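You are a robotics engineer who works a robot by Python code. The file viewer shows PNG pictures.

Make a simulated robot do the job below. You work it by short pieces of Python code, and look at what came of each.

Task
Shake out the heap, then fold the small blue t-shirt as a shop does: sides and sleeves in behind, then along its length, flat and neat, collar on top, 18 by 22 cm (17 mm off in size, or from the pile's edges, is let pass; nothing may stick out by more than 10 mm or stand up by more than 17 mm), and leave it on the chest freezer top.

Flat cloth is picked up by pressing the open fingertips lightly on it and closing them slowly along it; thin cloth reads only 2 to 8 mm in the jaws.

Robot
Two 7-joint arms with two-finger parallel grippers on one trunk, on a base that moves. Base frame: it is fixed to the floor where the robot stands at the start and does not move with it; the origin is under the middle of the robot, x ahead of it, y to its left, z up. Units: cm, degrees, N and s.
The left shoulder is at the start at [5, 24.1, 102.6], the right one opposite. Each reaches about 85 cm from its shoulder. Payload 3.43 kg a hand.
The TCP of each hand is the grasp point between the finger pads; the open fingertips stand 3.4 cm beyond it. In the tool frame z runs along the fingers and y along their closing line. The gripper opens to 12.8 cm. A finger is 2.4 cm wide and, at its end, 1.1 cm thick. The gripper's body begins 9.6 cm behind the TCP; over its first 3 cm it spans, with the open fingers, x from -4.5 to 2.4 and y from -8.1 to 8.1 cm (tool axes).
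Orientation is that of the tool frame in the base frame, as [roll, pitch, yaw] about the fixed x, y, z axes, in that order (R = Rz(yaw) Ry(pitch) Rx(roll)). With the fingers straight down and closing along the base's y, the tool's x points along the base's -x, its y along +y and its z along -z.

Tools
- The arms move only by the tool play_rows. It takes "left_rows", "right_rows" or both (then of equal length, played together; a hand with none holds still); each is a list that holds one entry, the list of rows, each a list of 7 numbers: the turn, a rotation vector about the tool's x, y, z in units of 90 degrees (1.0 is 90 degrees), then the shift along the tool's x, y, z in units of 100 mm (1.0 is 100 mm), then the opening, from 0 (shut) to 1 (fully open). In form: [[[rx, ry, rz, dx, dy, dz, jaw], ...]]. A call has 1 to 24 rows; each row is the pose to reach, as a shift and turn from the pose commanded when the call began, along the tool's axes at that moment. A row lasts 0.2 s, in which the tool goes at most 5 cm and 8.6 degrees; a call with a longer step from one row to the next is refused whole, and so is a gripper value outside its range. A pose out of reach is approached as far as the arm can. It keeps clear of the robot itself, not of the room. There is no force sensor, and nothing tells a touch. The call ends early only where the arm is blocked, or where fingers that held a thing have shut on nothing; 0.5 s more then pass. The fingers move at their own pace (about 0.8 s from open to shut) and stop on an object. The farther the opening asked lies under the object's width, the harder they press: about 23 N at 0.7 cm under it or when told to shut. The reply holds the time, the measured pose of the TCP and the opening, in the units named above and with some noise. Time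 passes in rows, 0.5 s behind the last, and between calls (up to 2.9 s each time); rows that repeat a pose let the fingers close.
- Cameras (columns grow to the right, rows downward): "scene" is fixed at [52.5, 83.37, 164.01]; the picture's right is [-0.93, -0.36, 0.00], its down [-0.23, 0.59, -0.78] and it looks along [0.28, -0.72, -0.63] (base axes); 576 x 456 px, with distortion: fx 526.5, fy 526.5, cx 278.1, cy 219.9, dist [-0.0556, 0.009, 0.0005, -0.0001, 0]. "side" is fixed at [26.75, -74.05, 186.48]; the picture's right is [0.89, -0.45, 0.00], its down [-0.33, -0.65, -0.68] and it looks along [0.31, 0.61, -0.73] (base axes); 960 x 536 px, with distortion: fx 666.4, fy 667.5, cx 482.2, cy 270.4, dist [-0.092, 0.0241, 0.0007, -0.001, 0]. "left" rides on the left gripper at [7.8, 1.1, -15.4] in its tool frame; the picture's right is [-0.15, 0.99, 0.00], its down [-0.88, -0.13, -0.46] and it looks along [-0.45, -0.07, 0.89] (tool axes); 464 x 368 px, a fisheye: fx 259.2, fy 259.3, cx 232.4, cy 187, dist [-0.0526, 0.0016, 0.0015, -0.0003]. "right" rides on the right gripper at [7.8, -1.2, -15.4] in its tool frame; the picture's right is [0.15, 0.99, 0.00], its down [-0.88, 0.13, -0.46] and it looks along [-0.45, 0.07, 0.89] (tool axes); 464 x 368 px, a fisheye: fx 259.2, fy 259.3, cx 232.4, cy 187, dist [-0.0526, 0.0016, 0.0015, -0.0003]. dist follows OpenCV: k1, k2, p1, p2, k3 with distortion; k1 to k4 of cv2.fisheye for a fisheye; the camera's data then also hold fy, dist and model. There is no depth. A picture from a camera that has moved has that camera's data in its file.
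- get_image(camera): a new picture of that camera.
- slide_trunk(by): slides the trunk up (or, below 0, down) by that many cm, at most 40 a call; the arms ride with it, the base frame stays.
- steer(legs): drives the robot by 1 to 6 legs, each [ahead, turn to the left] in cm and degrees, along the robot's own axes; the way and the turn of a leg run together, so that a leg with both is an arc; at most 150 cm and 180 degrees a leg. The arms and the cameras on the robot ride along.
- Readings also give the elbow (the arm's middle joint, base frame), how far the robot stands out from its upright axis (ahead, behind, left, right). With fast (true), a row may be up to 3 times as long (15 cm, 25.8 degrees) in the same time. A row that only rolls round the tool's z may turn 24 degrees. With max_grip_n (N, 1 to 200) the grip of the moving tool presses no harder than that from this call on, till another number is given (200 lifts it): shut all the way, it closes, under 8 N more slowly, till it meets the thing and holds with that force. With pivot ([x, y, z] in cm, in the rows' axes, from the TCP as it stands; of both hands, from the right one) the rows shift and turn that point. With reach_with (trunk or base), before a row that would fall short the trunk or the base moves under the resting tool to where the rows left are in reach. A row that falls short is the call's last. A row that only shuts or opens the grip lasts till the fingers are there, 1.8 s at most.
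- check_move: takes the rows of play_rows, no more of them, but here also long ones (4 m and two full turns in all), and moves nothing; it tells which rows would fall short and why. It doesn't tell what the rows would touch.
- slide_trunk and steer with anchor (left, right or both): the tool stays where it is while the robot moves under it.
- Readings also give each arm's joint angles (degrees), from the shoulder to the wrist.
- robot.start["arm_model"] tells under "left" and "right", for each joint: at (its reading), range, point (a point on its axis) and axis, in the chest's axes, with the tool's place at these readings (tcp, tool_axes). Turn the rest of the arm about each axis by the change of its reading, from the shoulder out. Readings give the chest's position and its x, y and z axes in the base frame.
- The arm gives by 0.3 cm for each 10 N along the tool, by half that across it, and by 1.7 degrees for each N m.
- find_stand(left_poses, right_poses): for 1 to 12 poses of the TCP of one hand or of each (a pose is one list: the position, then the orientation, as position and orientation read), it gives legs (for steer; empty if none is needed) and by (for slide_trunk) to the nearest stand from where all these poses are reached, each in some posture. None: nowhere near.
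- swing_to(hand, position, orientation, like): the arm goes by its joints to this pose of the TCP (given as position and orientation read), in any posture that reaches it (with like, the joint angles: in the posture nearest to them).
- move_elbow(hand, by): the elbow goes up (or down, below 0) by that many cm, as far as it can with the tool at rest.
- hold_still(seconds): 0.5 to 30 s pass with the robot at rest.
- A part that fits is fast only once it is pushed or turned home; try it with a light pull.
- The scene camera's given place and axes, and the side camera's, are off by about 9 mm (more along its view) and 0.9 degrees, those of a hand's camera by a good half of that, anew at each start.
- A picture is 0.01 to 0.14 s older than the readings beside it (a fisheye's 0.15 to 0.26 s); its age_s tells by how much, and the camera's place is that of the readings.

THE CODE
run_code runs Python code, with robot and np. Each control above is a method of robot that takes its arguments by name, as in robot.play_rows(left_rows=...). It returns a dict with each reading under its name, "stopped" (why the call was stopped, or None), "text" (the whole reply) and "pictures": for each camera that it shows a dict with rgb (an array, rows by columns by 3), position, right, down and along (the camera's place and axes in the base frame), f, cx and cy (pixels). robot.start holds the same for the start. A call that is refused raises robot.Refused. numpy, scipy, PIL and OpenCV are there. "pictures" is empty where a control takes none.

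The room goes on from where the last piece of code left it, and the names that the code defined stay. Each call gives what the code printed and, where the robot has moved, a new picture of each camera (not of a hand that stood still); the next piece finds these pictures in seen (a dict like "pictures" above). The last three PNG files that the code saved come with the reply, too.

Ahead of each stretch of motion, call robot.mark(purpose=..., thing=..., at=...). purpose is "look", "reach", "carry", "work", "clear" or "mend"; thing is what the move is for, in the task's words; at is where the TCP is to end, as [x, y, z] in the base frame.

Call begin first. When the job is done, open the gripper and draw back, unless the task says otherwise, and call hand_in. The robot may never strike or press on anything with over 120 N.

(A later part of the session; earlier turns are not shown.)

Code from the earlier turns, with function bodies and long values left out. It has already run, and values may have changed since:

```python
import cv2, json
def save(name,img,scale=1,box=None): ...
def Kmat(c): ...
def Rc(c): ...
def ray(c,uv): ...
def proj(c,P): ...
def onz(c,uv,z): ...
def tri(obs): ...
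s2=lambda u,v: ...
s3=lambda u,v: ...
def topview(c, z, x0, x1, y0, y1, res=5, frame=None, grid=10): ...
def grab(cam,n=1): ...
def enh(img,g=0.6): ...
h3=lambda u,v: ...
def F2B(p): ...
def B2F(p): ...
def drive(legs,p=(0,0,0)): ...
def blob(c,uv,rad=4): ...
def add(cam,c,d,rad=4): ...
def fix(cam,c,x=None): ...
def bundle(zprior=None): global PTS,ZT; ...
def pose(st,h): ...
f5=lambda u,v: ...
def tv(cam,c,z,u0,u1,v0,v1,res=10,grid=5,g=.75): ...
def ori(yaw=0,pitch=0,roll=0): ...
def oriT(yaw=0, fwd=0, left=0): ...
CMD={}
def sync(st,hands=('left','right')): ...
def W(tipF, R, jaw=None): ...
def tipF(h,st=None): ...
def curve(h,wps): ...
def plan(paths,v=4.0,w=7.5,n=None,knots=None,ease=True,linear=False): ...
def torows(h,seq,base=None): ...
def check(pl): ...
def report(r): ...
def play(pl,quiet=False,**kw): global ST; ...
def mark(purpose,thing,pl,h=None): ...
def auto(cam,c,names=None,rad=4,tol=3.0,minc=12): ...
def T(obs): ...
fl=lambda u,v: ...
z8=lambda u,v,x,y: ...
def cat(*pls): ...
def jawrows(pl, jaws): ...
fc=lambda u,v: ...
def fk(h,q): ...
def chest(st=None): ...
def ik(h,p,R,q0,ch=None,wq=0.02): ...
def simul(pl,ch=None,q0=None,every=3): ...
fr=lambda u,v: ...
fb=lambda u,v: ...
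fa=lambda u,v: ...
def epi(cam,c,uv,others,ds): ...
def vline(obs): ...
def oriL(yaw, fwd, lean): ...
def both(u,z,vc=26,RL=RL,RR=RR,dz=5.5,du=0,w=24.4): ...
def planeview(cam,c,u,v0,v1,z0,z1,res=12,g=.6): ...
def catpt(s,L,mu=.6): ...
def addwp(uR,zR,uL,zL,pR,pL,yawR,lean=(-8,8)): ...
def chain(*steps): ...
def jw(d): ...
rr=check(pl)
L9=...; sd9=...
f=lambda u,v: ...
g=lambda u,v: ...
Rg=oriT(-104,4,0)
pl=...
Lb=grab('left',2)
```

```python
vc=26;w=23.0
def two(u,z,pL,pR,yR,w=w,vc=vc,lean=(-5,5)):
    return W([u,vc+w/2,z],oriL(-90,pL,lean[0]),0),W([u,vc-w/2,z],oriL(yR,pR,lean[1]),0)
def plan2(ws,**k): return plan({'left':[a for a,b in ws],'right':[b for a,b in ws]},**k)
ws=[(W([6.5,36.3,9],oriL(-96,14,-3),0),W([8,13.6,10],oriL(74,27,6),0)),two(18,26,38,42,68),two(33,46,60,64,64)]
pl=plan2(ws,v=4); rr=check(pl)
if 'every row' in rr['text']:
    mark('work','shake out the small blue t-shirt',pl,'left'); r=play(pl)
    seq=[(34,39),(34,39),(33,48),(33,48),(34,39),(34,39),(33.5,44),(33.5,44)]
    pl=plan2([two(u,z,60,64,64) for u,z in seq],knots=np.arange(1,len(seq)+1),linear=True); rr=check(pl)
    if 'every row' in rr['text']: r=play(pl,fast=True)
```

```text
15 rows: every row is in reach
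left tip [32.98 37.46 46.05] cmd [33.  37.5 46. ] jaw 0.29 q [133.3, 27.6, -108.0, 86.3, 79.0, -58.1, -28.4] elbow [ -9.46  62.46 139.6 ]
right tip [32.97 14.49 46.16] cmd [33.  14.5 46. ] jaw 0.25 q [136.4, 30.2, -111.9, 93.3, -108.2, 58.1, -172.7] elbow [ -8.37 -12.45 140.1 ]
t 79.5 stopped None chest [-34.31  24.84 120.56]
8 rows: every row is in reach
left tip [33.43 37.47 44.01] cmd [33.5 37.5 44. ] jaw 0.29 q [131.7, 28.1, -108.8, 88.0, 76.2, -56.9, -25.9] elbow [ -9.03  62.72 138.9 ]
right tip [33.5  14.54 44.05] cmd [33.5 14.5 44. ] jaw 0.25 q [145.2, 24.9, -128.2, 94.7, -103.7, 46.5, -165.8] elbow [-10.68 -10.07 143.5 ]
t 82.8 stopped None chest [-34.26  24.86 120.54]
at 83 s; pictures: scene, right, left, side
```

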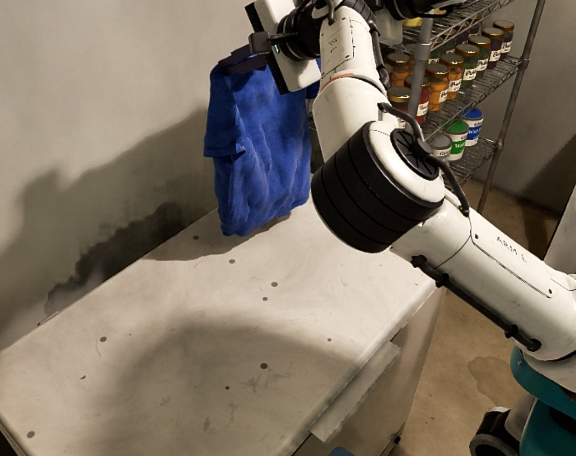

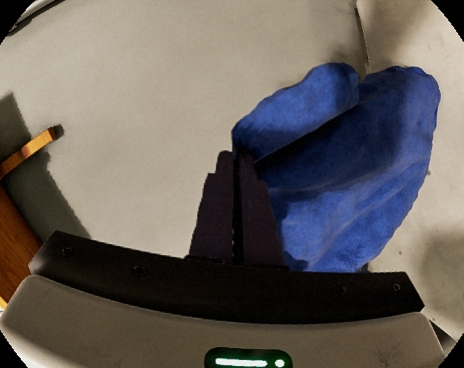

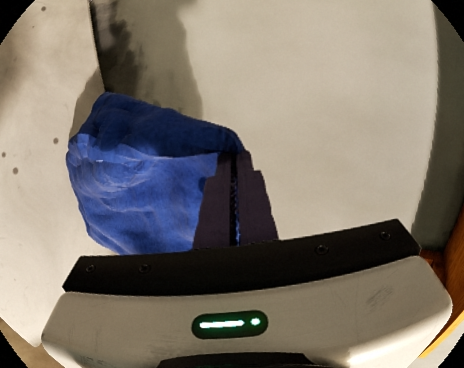

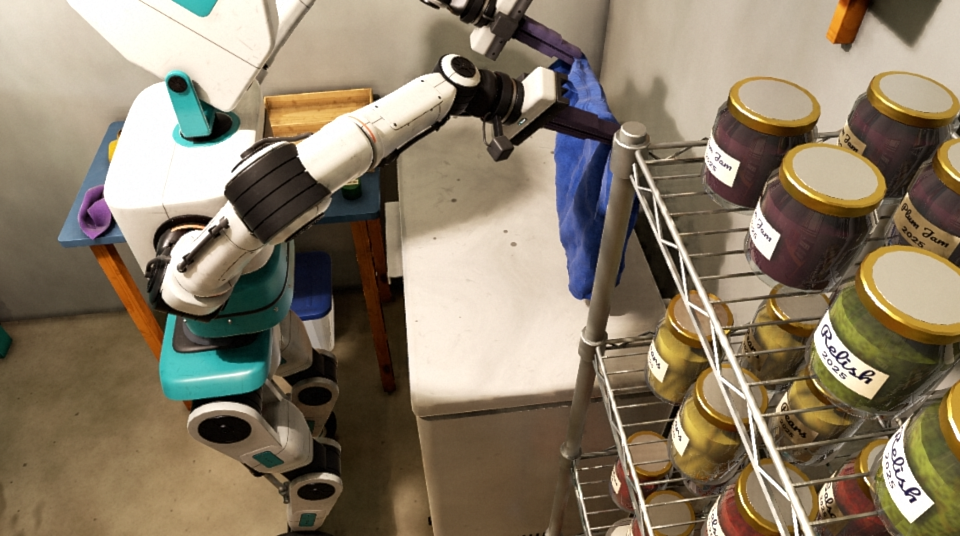

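```python
R8=grab('right',2);sd8=grab('side',2);sc8=grab('scene',2);L8=grab('left',2)
save('a.png',np.hstack([planeview(k,c,33.5,0,52,0,52,9) for k,c in(('left',L8),('scene',sc8),('right',R8))]))
save('b.png',np.hstack([enh(sc8['rgb'],.55)[20:310,185:345],enh(sd8['rgb'],.6)[20:310,520:660]]),4)
save('c.png',np.hstack([enh(L8['rgb'],.5)[50:280,55:280],enh(R8['rgb'],.5)[50:280,215:450]]),3.2)
```

```text
at 85 s; pictures: a.png, b.png, c.png
```

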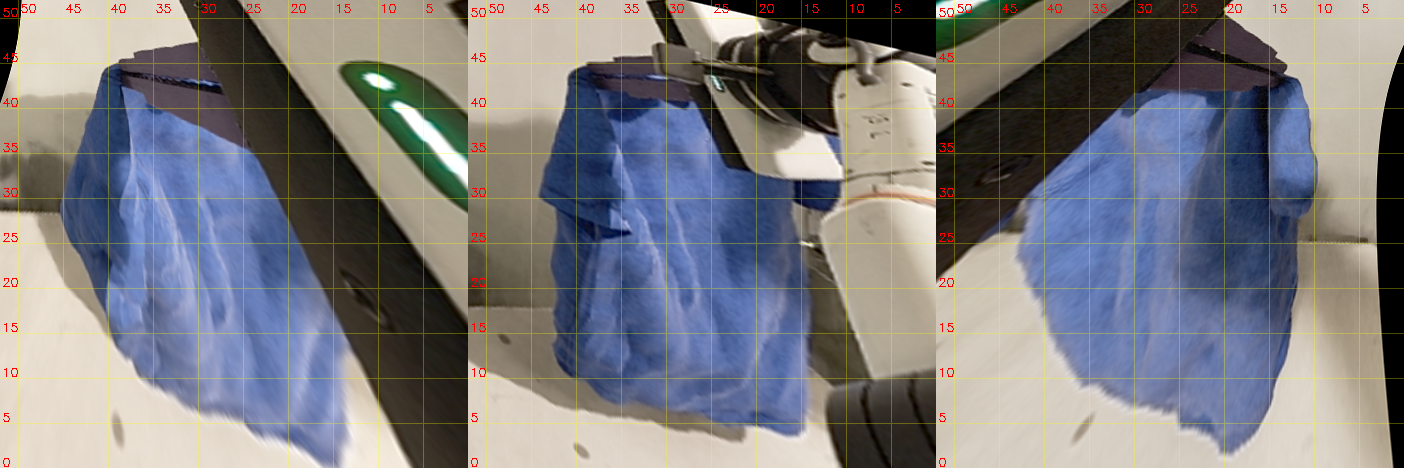

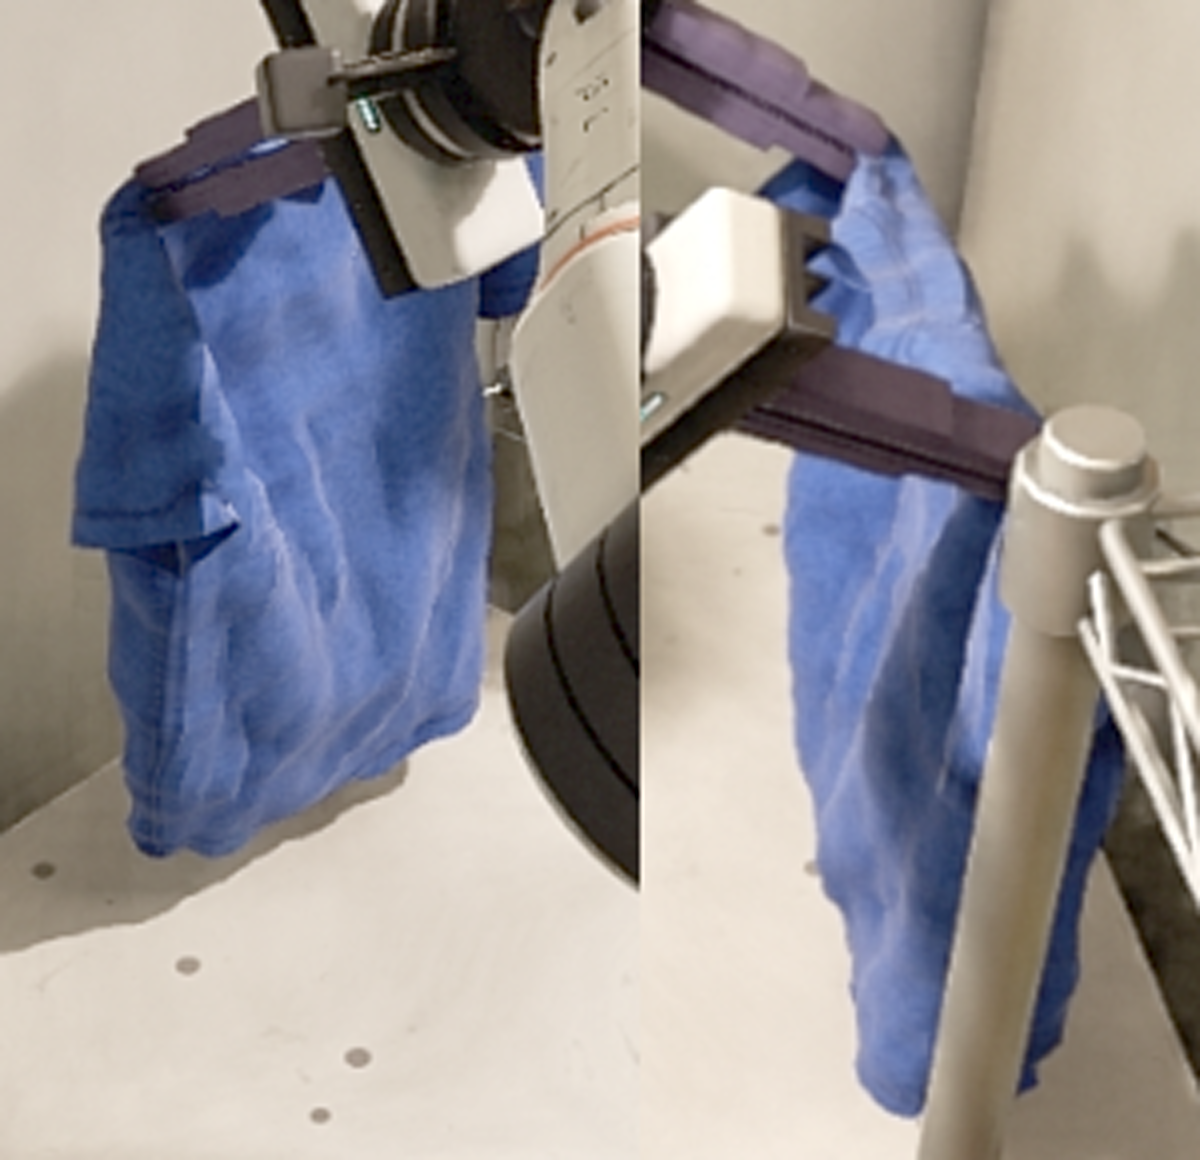

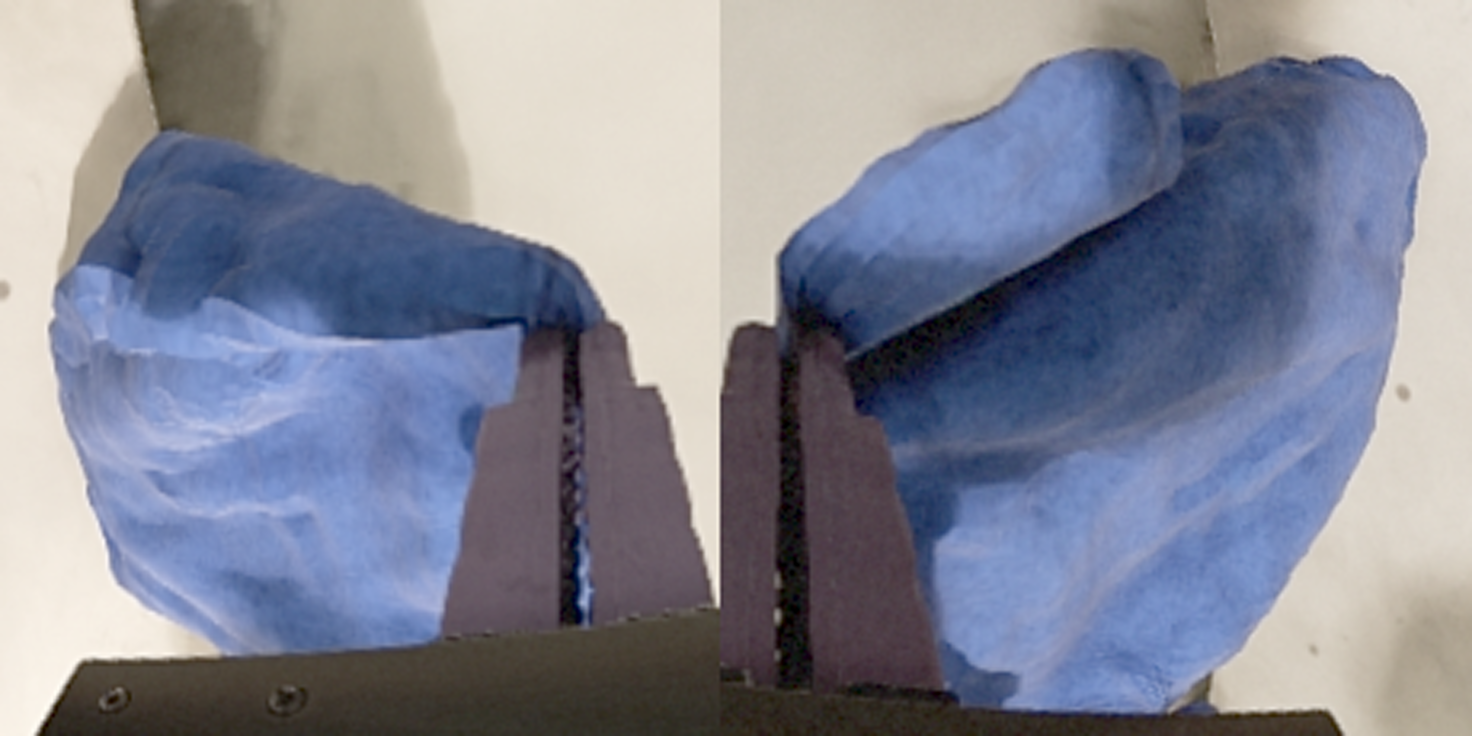

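```python
w=23.7;vc=26.5
ws=[two(44,43,70,76,66,w,vc),two(50.5,39.5,74,78,70,w,vc)]
for s,H,pR,pL,y in((2,49.5,74,70,72),(8,47.5,62,60,74),(15,45.8,48,48,74),(23,44.6,34,36,76)):
    x,z=catpt(s,37.5); print(H-x,z); ws.append(two(H-x,z,pL,pR,y,w,vc))
ws.append(two(6.6,3.2,28,27,78,w,vc))
pl=plan2(ws,v=3.6); o=simul(pl,every=30); rr=check(pl)
if 'every row' in rr['text']:
    mark('carry','lay the small blue t-shirt face down on the chest freezer top',pl,'right'); r=play(pl)
    sd9=grab('side',4);L9=grab('left',2);R9=grab('right',2);sc9=grab('scene',3)
    save('a.png',enh(sd9['rgb'],.6),6,(410,195,650,385))
    ims=[tv(k,c,ZT+.7,-3,48,0,54,12) for k,c in(('scene',sc9),('side',sd9),('left',L9),('right',R9))]
    save('c.png',np.vstack([np.hstack(ims[:2]),np.hstack(ims[2:])]))
```

```text
42.60322737336134 34.320275899829376
27.42571735414979 25.087957441083187
15.974919682660136 15.233241632105269
8.948292596137698 6.217242567346782
left 0 [ 130.   27. -109.   86.   73.  -54.  -26.] err 0.0 elb [ -8.  62. 138.] wr [ 12.  40. 141.]
left 21 [ 102.   38. -123.  135.   46.  -66.   17.] err 0.0 elb [ -6.  68. 125.] wr [ -6.  41. 112.]
right 0 [ 143.   24. -129.   93. -109.   44. -163.] err 0.0 elb [-10. -10. 143.] wr [ 11.  12. 139.]
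right 21 [ 116.   25. -137.  135. -131.   56. -133.] err 0.0 elb [ -2. -10. 132.] wr [ -6.  12. 112.]
22 rows: every row is in reach
left tip [ 6.54 38.29  3.23] cmd [ 6.6  38.35  3.2 ] jaw 0.29 q [102.2, 38.0, -123.6, 135.2, 46.7, -65.6, 16.9] elbow [ -5.59  67.73 124.8 ]
right tip [ 6.59 14.69  3.23] cmd [ 6.6  14.65  3.2 ] jaw 0.25 q [111.4, 29.0, -132.1, 135.4, -130.9, 60.6, -137.6] elbow [ -1.68 -11.91 129.4 ]
t 90.0 stopped None chest [-34.3   24.83 120.53]
at 90 s; pictures: scene, right, left, side, a.png, c.png
```

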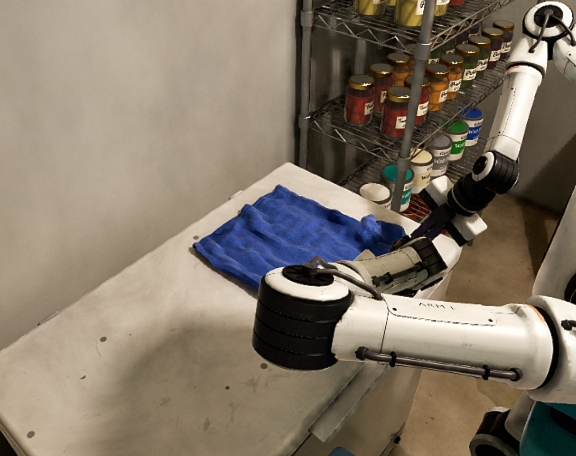

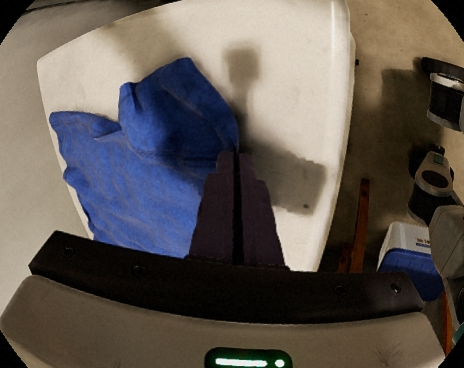

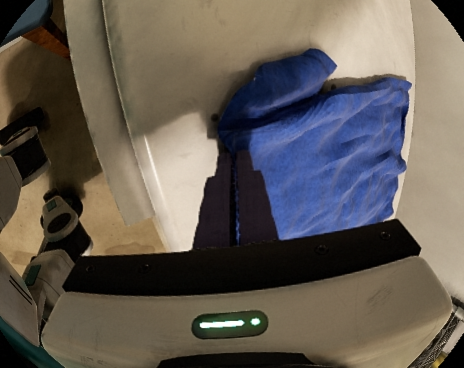

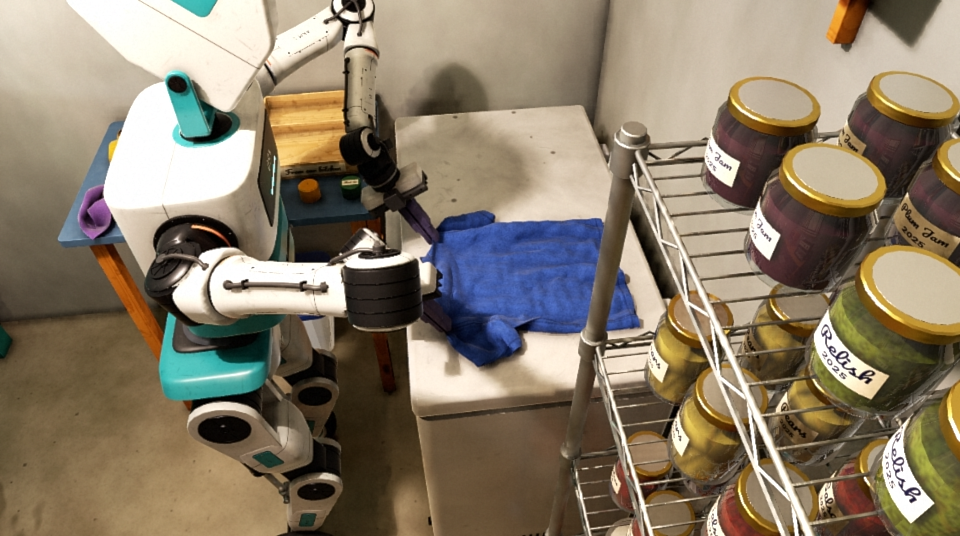

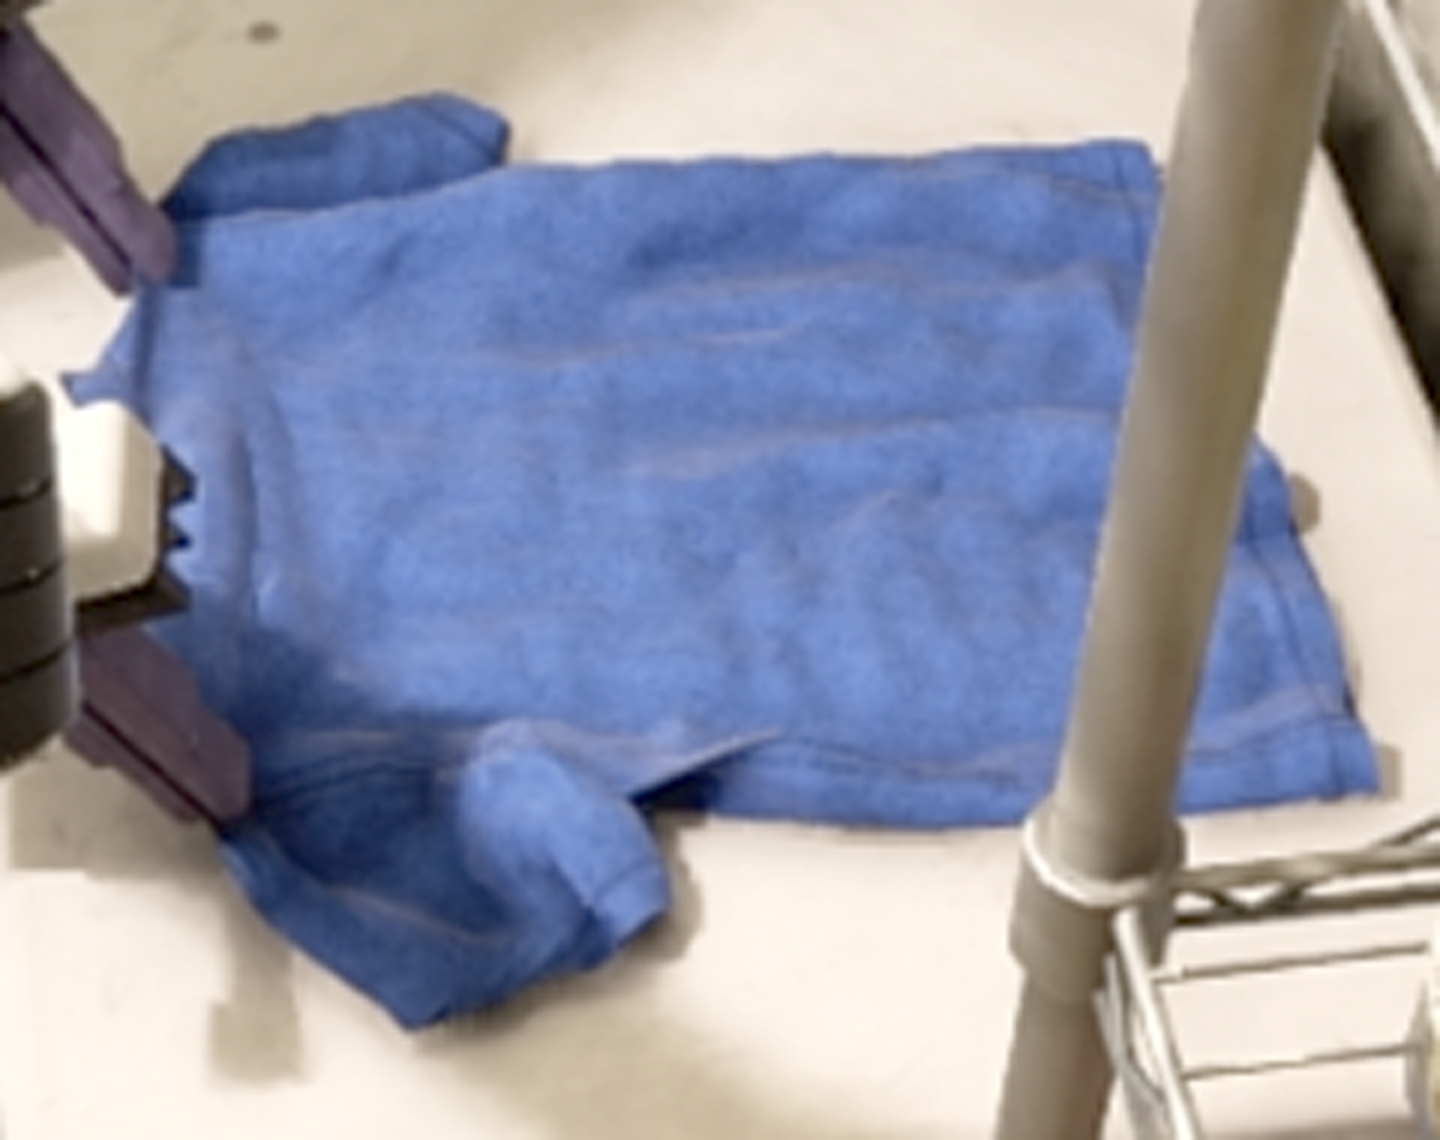

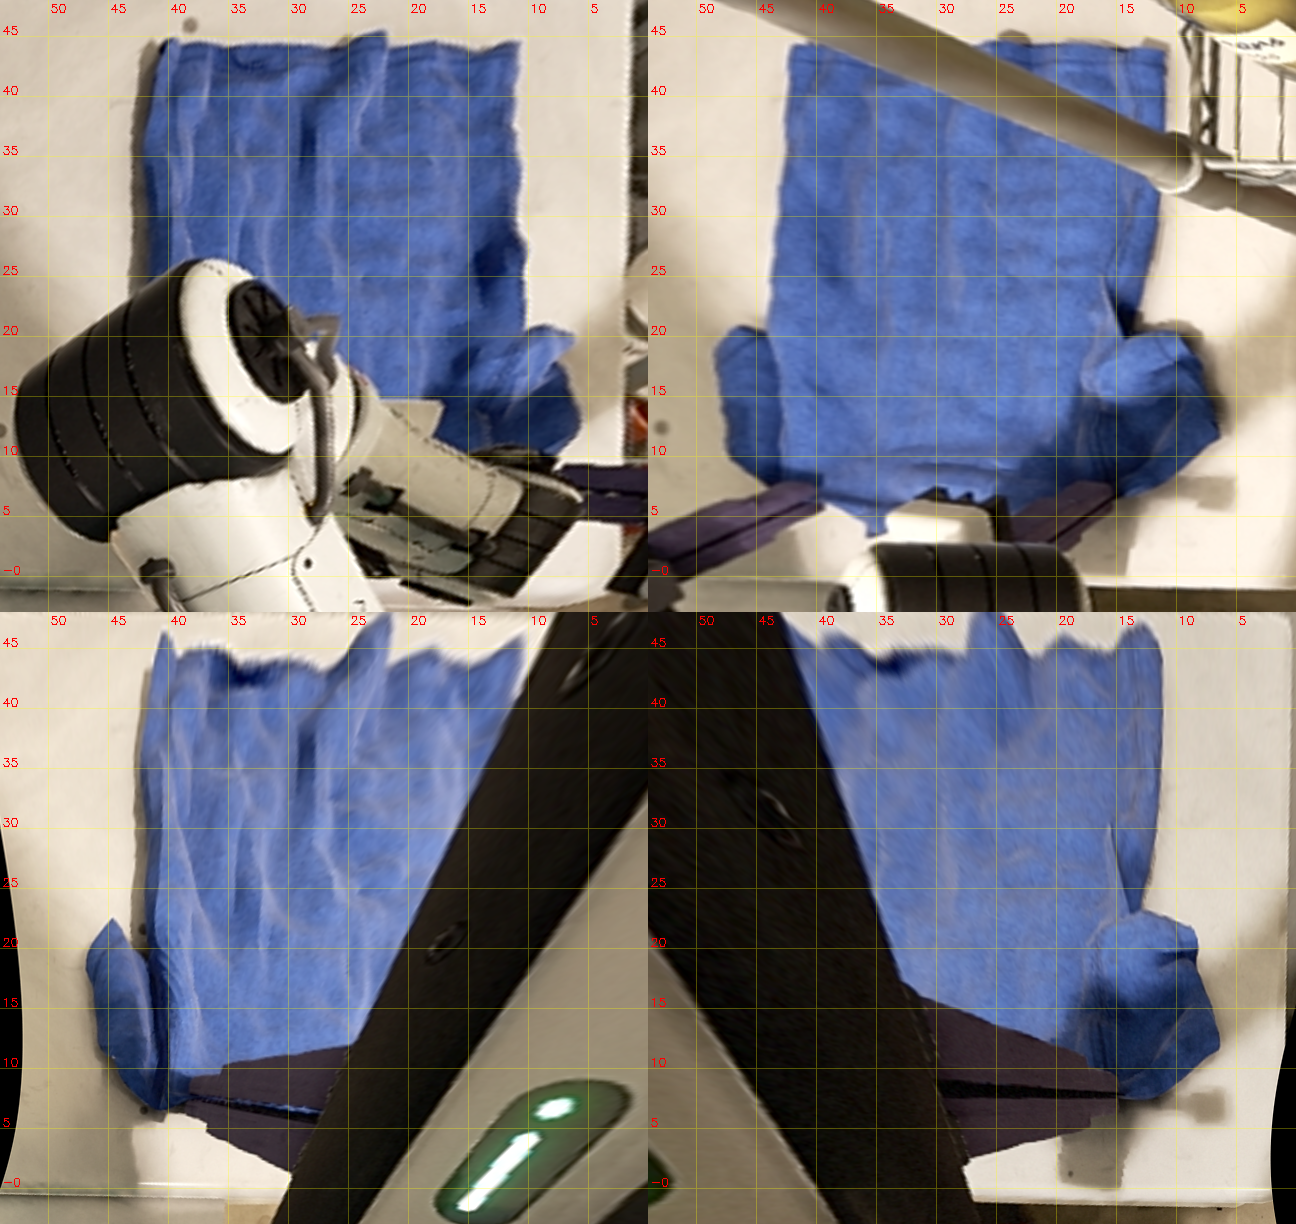

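```python
pl=chain(lambda:plan2([two(5.9,1.7,28,27,78,24.0,vc)],v=1.2),
         lambda:jw({'left':[2.6,2.6],'right':[2.6,2.6]}),
         lambda:plan({'left':[W([3.8,38.6,6],oriL(-90,22,-5),3.4),W([14,45,15],oriL(-25,5,-3),5)],
                      'right':[W([3.8,14.4,6],oriL(74,21,5),3.4),W([13,9,15],oriL(15,5,3),5)]},v=3.5,w=8))
o=simul(pl,every=30); rr=check(pl)
if 'every row' in rr['text']:
    mark('reach','sleeves of the small blue t-shirt',pl,'left'); r=play(pl)
    sd9=grab('side',3);L9=grab('left',4);R9=grab('right',4);sc9=grab('scene',3)
    ims=[tv(k,c,ZT+1,-2,30,0,54,14,g=.55) for k,c in(('scene',sc9),('side',sd9),('left',L9),('right',R9))]
    save('c.png',np.vstack([np.hstack(ims[:2]),np.hstack(ims[2:])]))
```

```text
left 0 [ 101.   38. -124.  135.   45.  -66.   18.] err 0.0 elb [ -6.  68. 124.] wr [ -6.  41. 111.]
left 15 [ 115.   41. -112.  100.  106.  -76.   27.] err 0.0 elb [ -8.  69. 130.] wr [ 12.  46. 127.]
right 0 [ 110.   29. -133.  135. -133.   61. -137.] err 0.0 elb [ -1. -12. 129.] wr [ -6.  12. 111.]
right 15 [ 123.   39. -121.  105.  -70.   71. -136.] err 0.0 elb [ -6. -16. 133.] wr [ 11.   8. 127.]
16 rows: every row is in reach
left tip [13.88 44.99 15.05] cmd [14. 45. 15.] jaw 4.99 q [116.7, 40.4, -114.5, 100.0, 106.9, -75.2, 27.0] elbow [ -8.32  68.58 131.  ]
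right tip [12.94  8.96 15.03] cmd [13.  9. 15.] jaw 4.97 q [121.3, 39.6, -118.9, 105.6, -71.8, 71.9, -134.8] elbow [ -6.04 -16.72 132.7 ]
t 94.5 stopped None chest [-34.33  24.86 120.57]
at 94 s; pictures: scene, right, left, side, c.png
```

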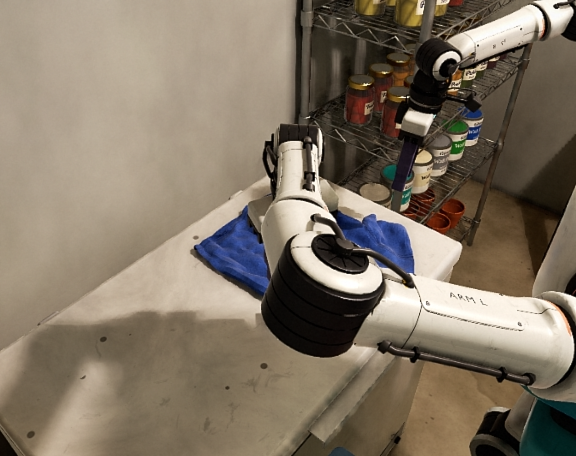

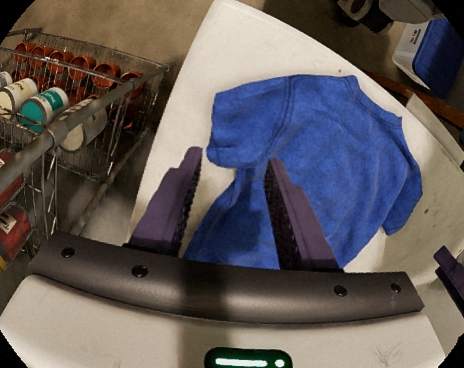

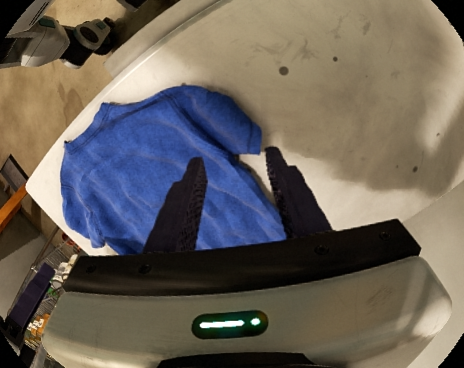

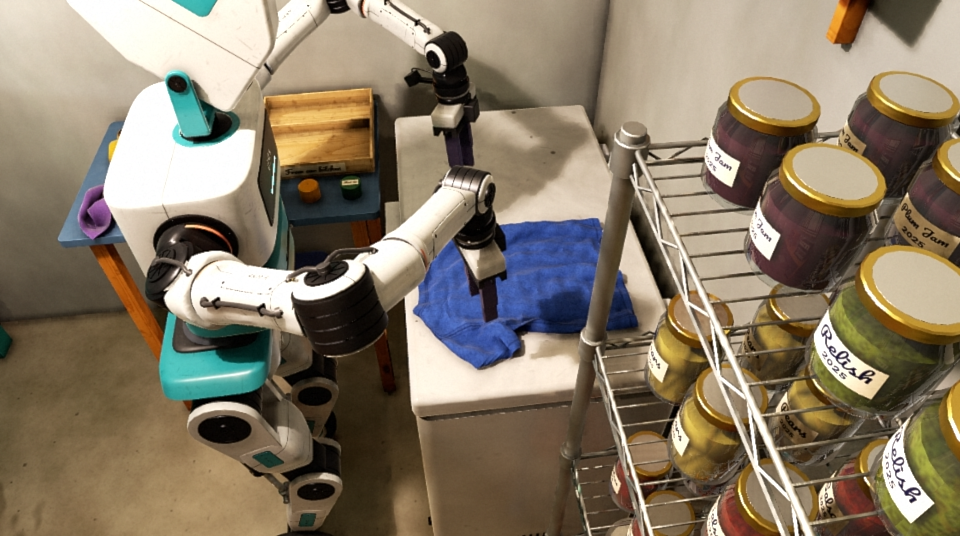

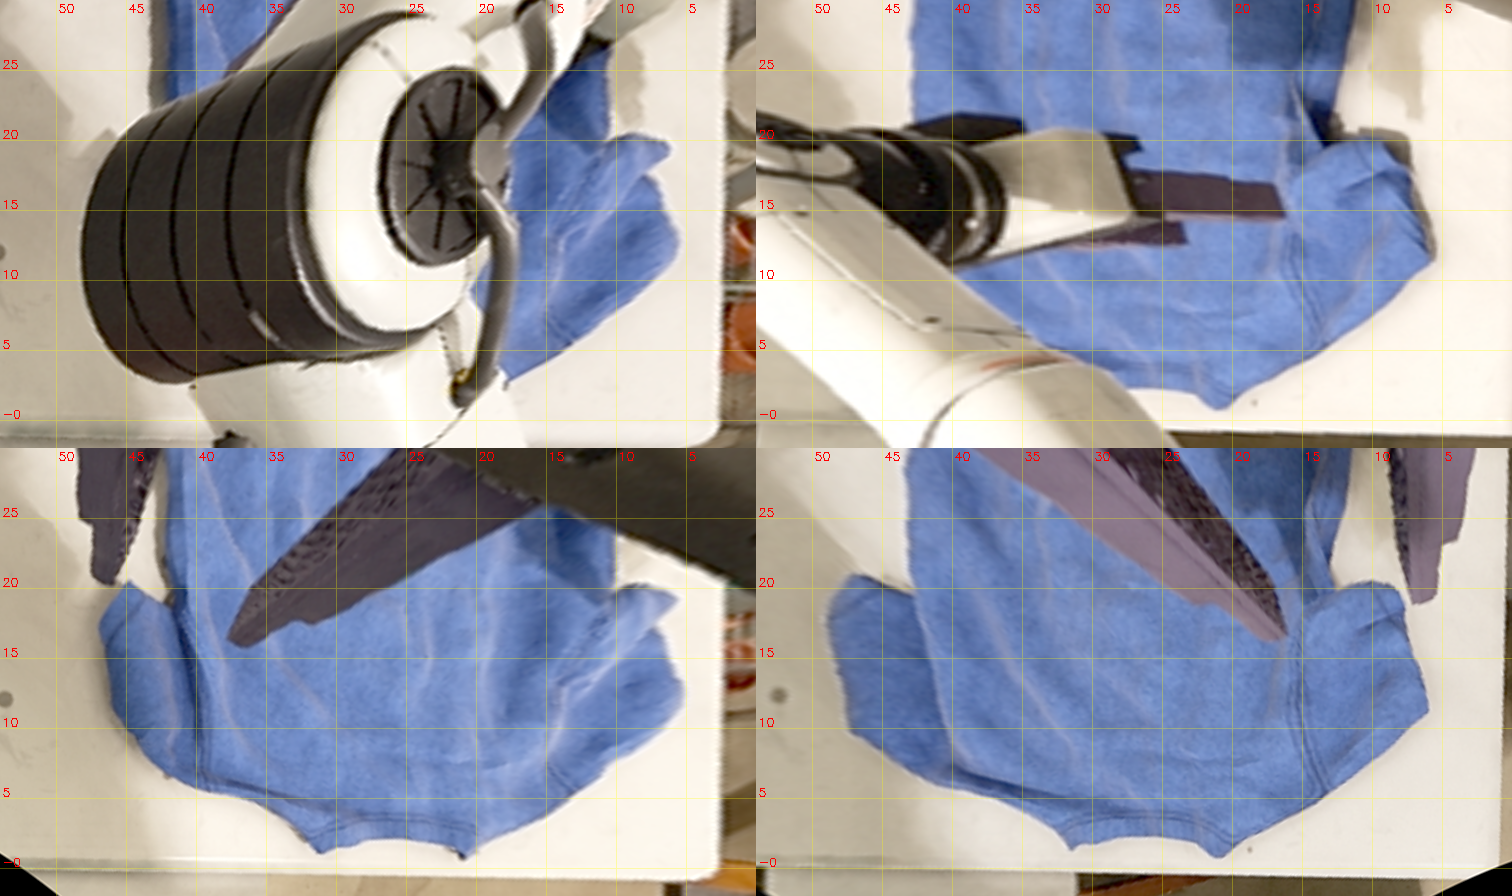

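```python
save('a.png',enh(L9['rgb'],.45),10,(150,75,280,185))
save('b.png',enh(R9['rgb'],.5),8,(180,65,330,235))
save('c.png',enh(R9['rgb'],.45),9,(340,95,440,245))
```

```text
at 94 s; pictures: a.png, b.png, c.png
```

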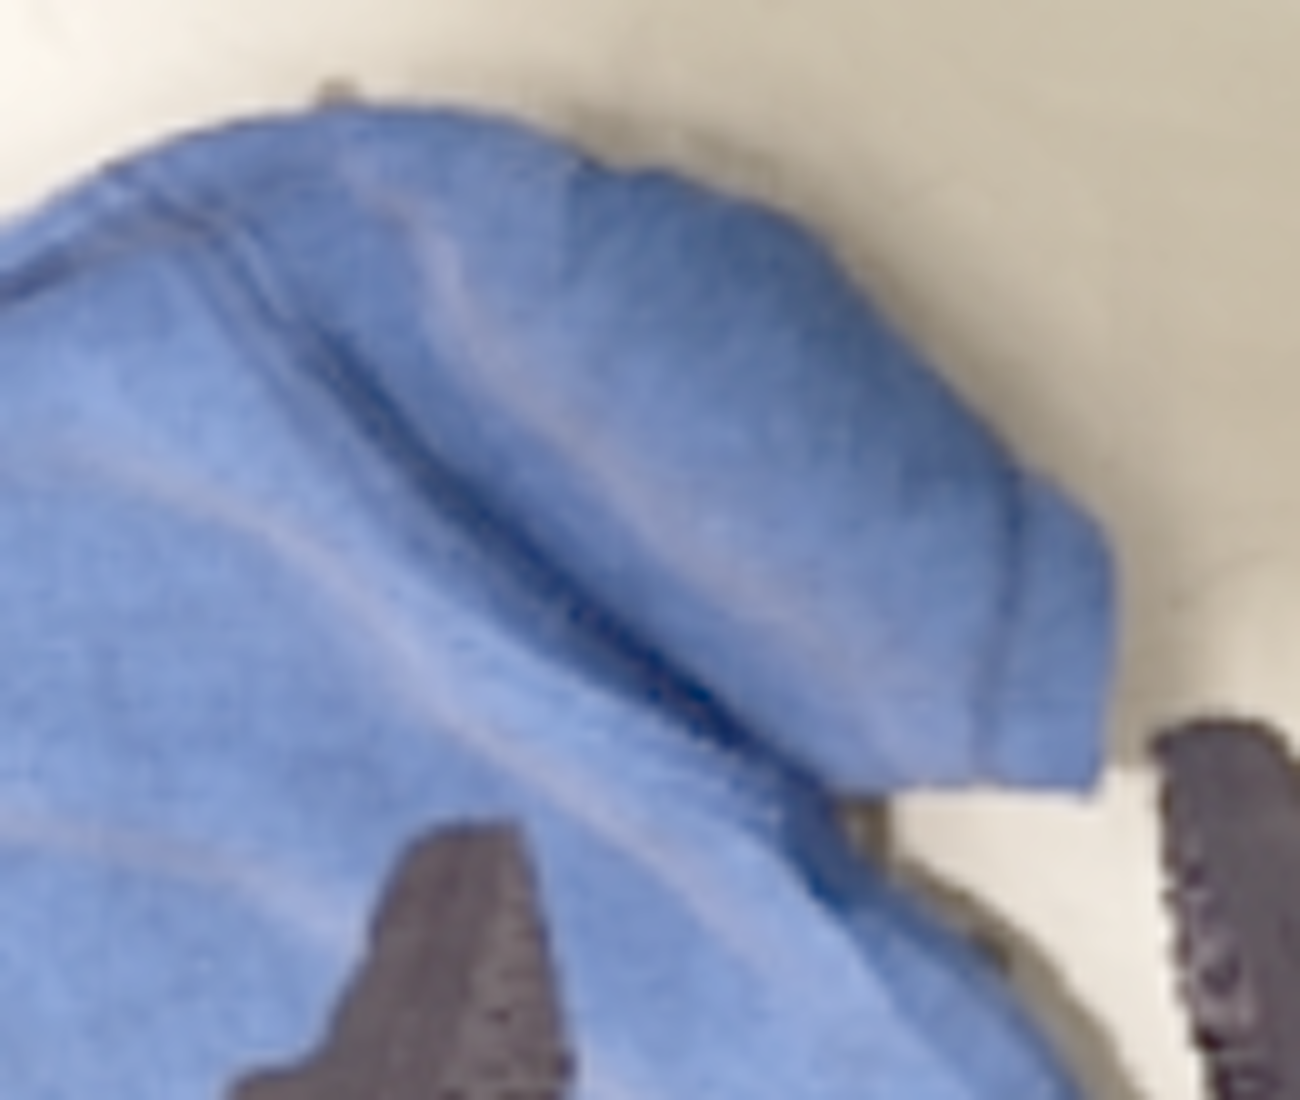

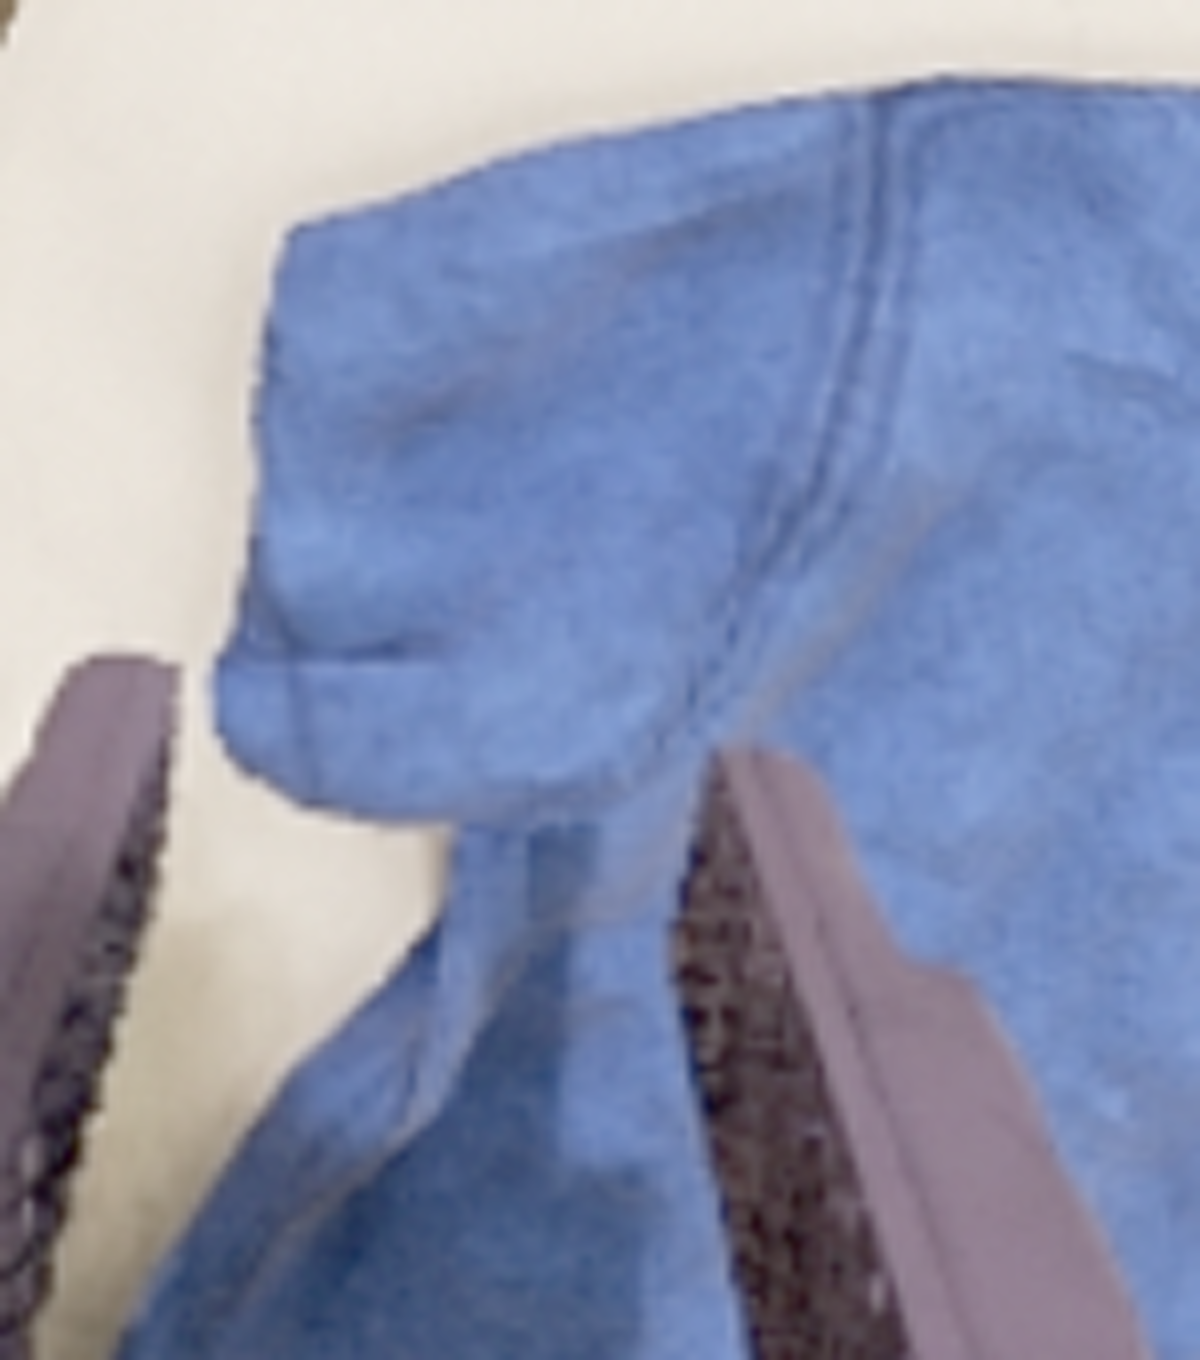

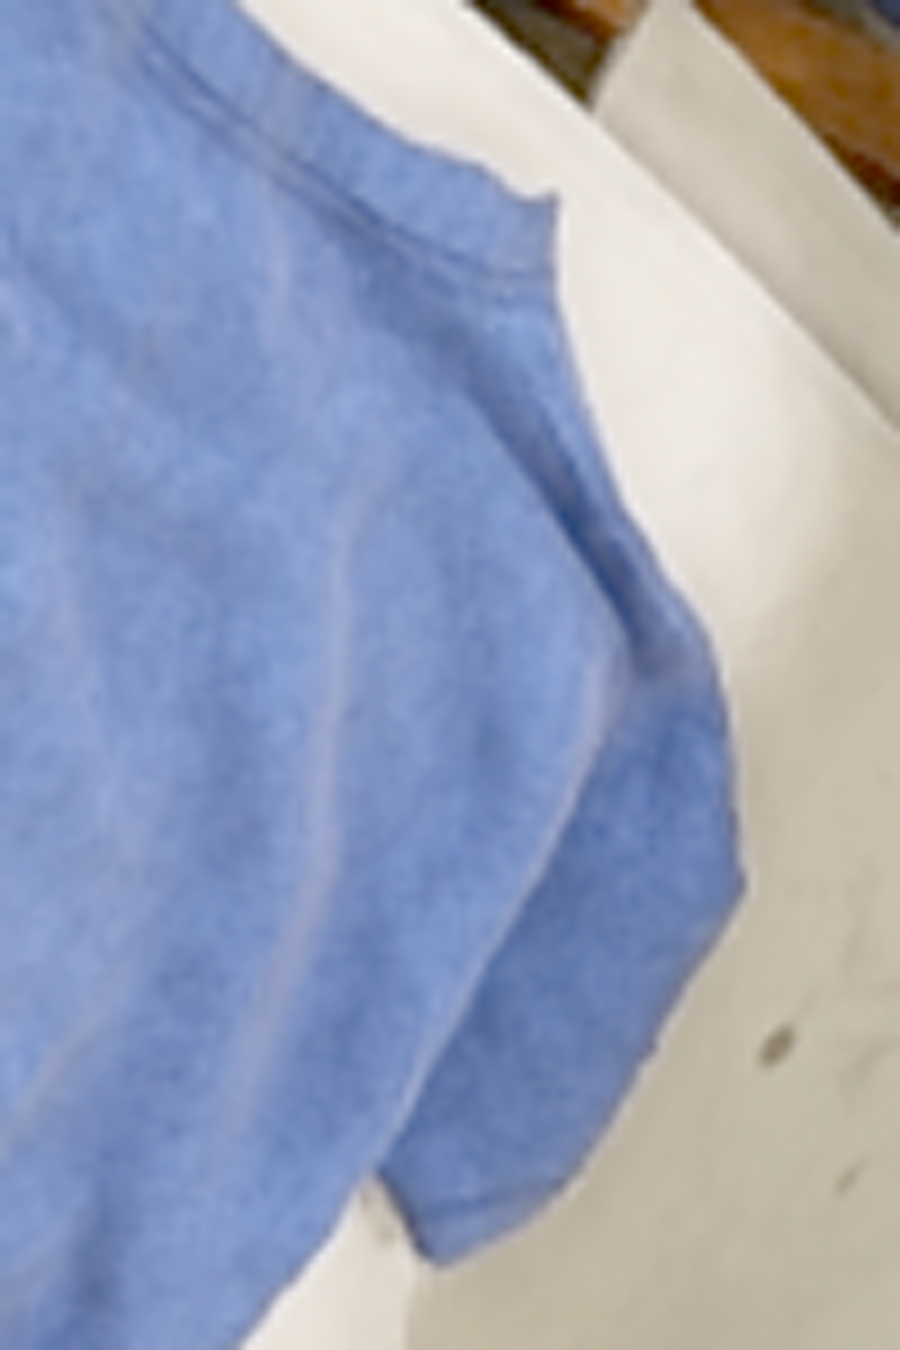

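```python
fl=lambda u,v:((u+.5)/10-.5+150,(v+.5)/10-.5+75)
fr=lambda u,v:((u+.5)/8-.5+180,(v+.5)/8-.5+65)
fr2=lambda u,v:((u+.5)/9-.5+340,(v+.5)/9-.5+95)
print('L cuff low corner',*T([('left',L9,fl(1093,793)),('right',R9,fr2(435,1265)),('side',sd9,(495,216))]))
print('L cuff fold',*T([('left',L9,fl(1110,545)),('right',R9,fr2(545,1210))]))
print('R cuff corner',*T([('right',R9,fr(215,690)),('left',L9,(93,246)),('scene',sc9,(374,214))]))
print('R fold corner',*T([('right',R9,fr(288,232)),('side',sd9,(479,367))]))
print('neck L',*T([('right',R9,fr2(555,197)),('left',L9,(102.5,103))]))
print('neck R',*T([('right',R9,(353,75.5)),('left',L9,(65,140.5))]))
a=cv2.resize(enh(L9['rgb'],.6)[0:110,0:170],None,fx=5,fy=5,interpolation=cv2.INTER_CUBIC)
b=cv2.resize(enh(R9['rgb'],.6)[0:110,294:464],None,fx=5,fy=5,interpolation=cv2.INTER_CUBIC)
save('a.png',np.vstack([a,b]))
save('b.png',enh(sd9['rgb'],.7),4,(200,330,450,536))
def planeview2(cam,c,v,u0,u1,z0,z1,res=6):
    cf=fix(cam,c);cf['rgb']=enh(c['rgb'],.7)
    return topview(cf,0,z0,z1,-u1,-u0,res,lambda P:F2B(np.c_[-P[:,1],np.full(len(P),v),P[:,0]]),10)
save('c.png',np.hstack([planeview2('side',sd9,8,-65,15,0,130),planeview2('left',L9,8,-65,15,0,130)]))
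```

```text
L cuff low corner [20.38 44.99  1.99] [0.32, 0.35, 0.44]
L cuff fold [17.5 47.   2.2] [0.49, 0.49]
R cuff corner [18.52  7.7   2.23] [0.07, 0.08, 0.08]
R fold corner [11.54  6.    0.79] [0.25, 0.25]
neck L [ 1.23 31.31  1.2 ] [0.08, 0.08]
neck R [ 0.7  20.91  0.76] [0.08, 0.08]
at 94 s; pictures: a.png, b.png, c.png
```

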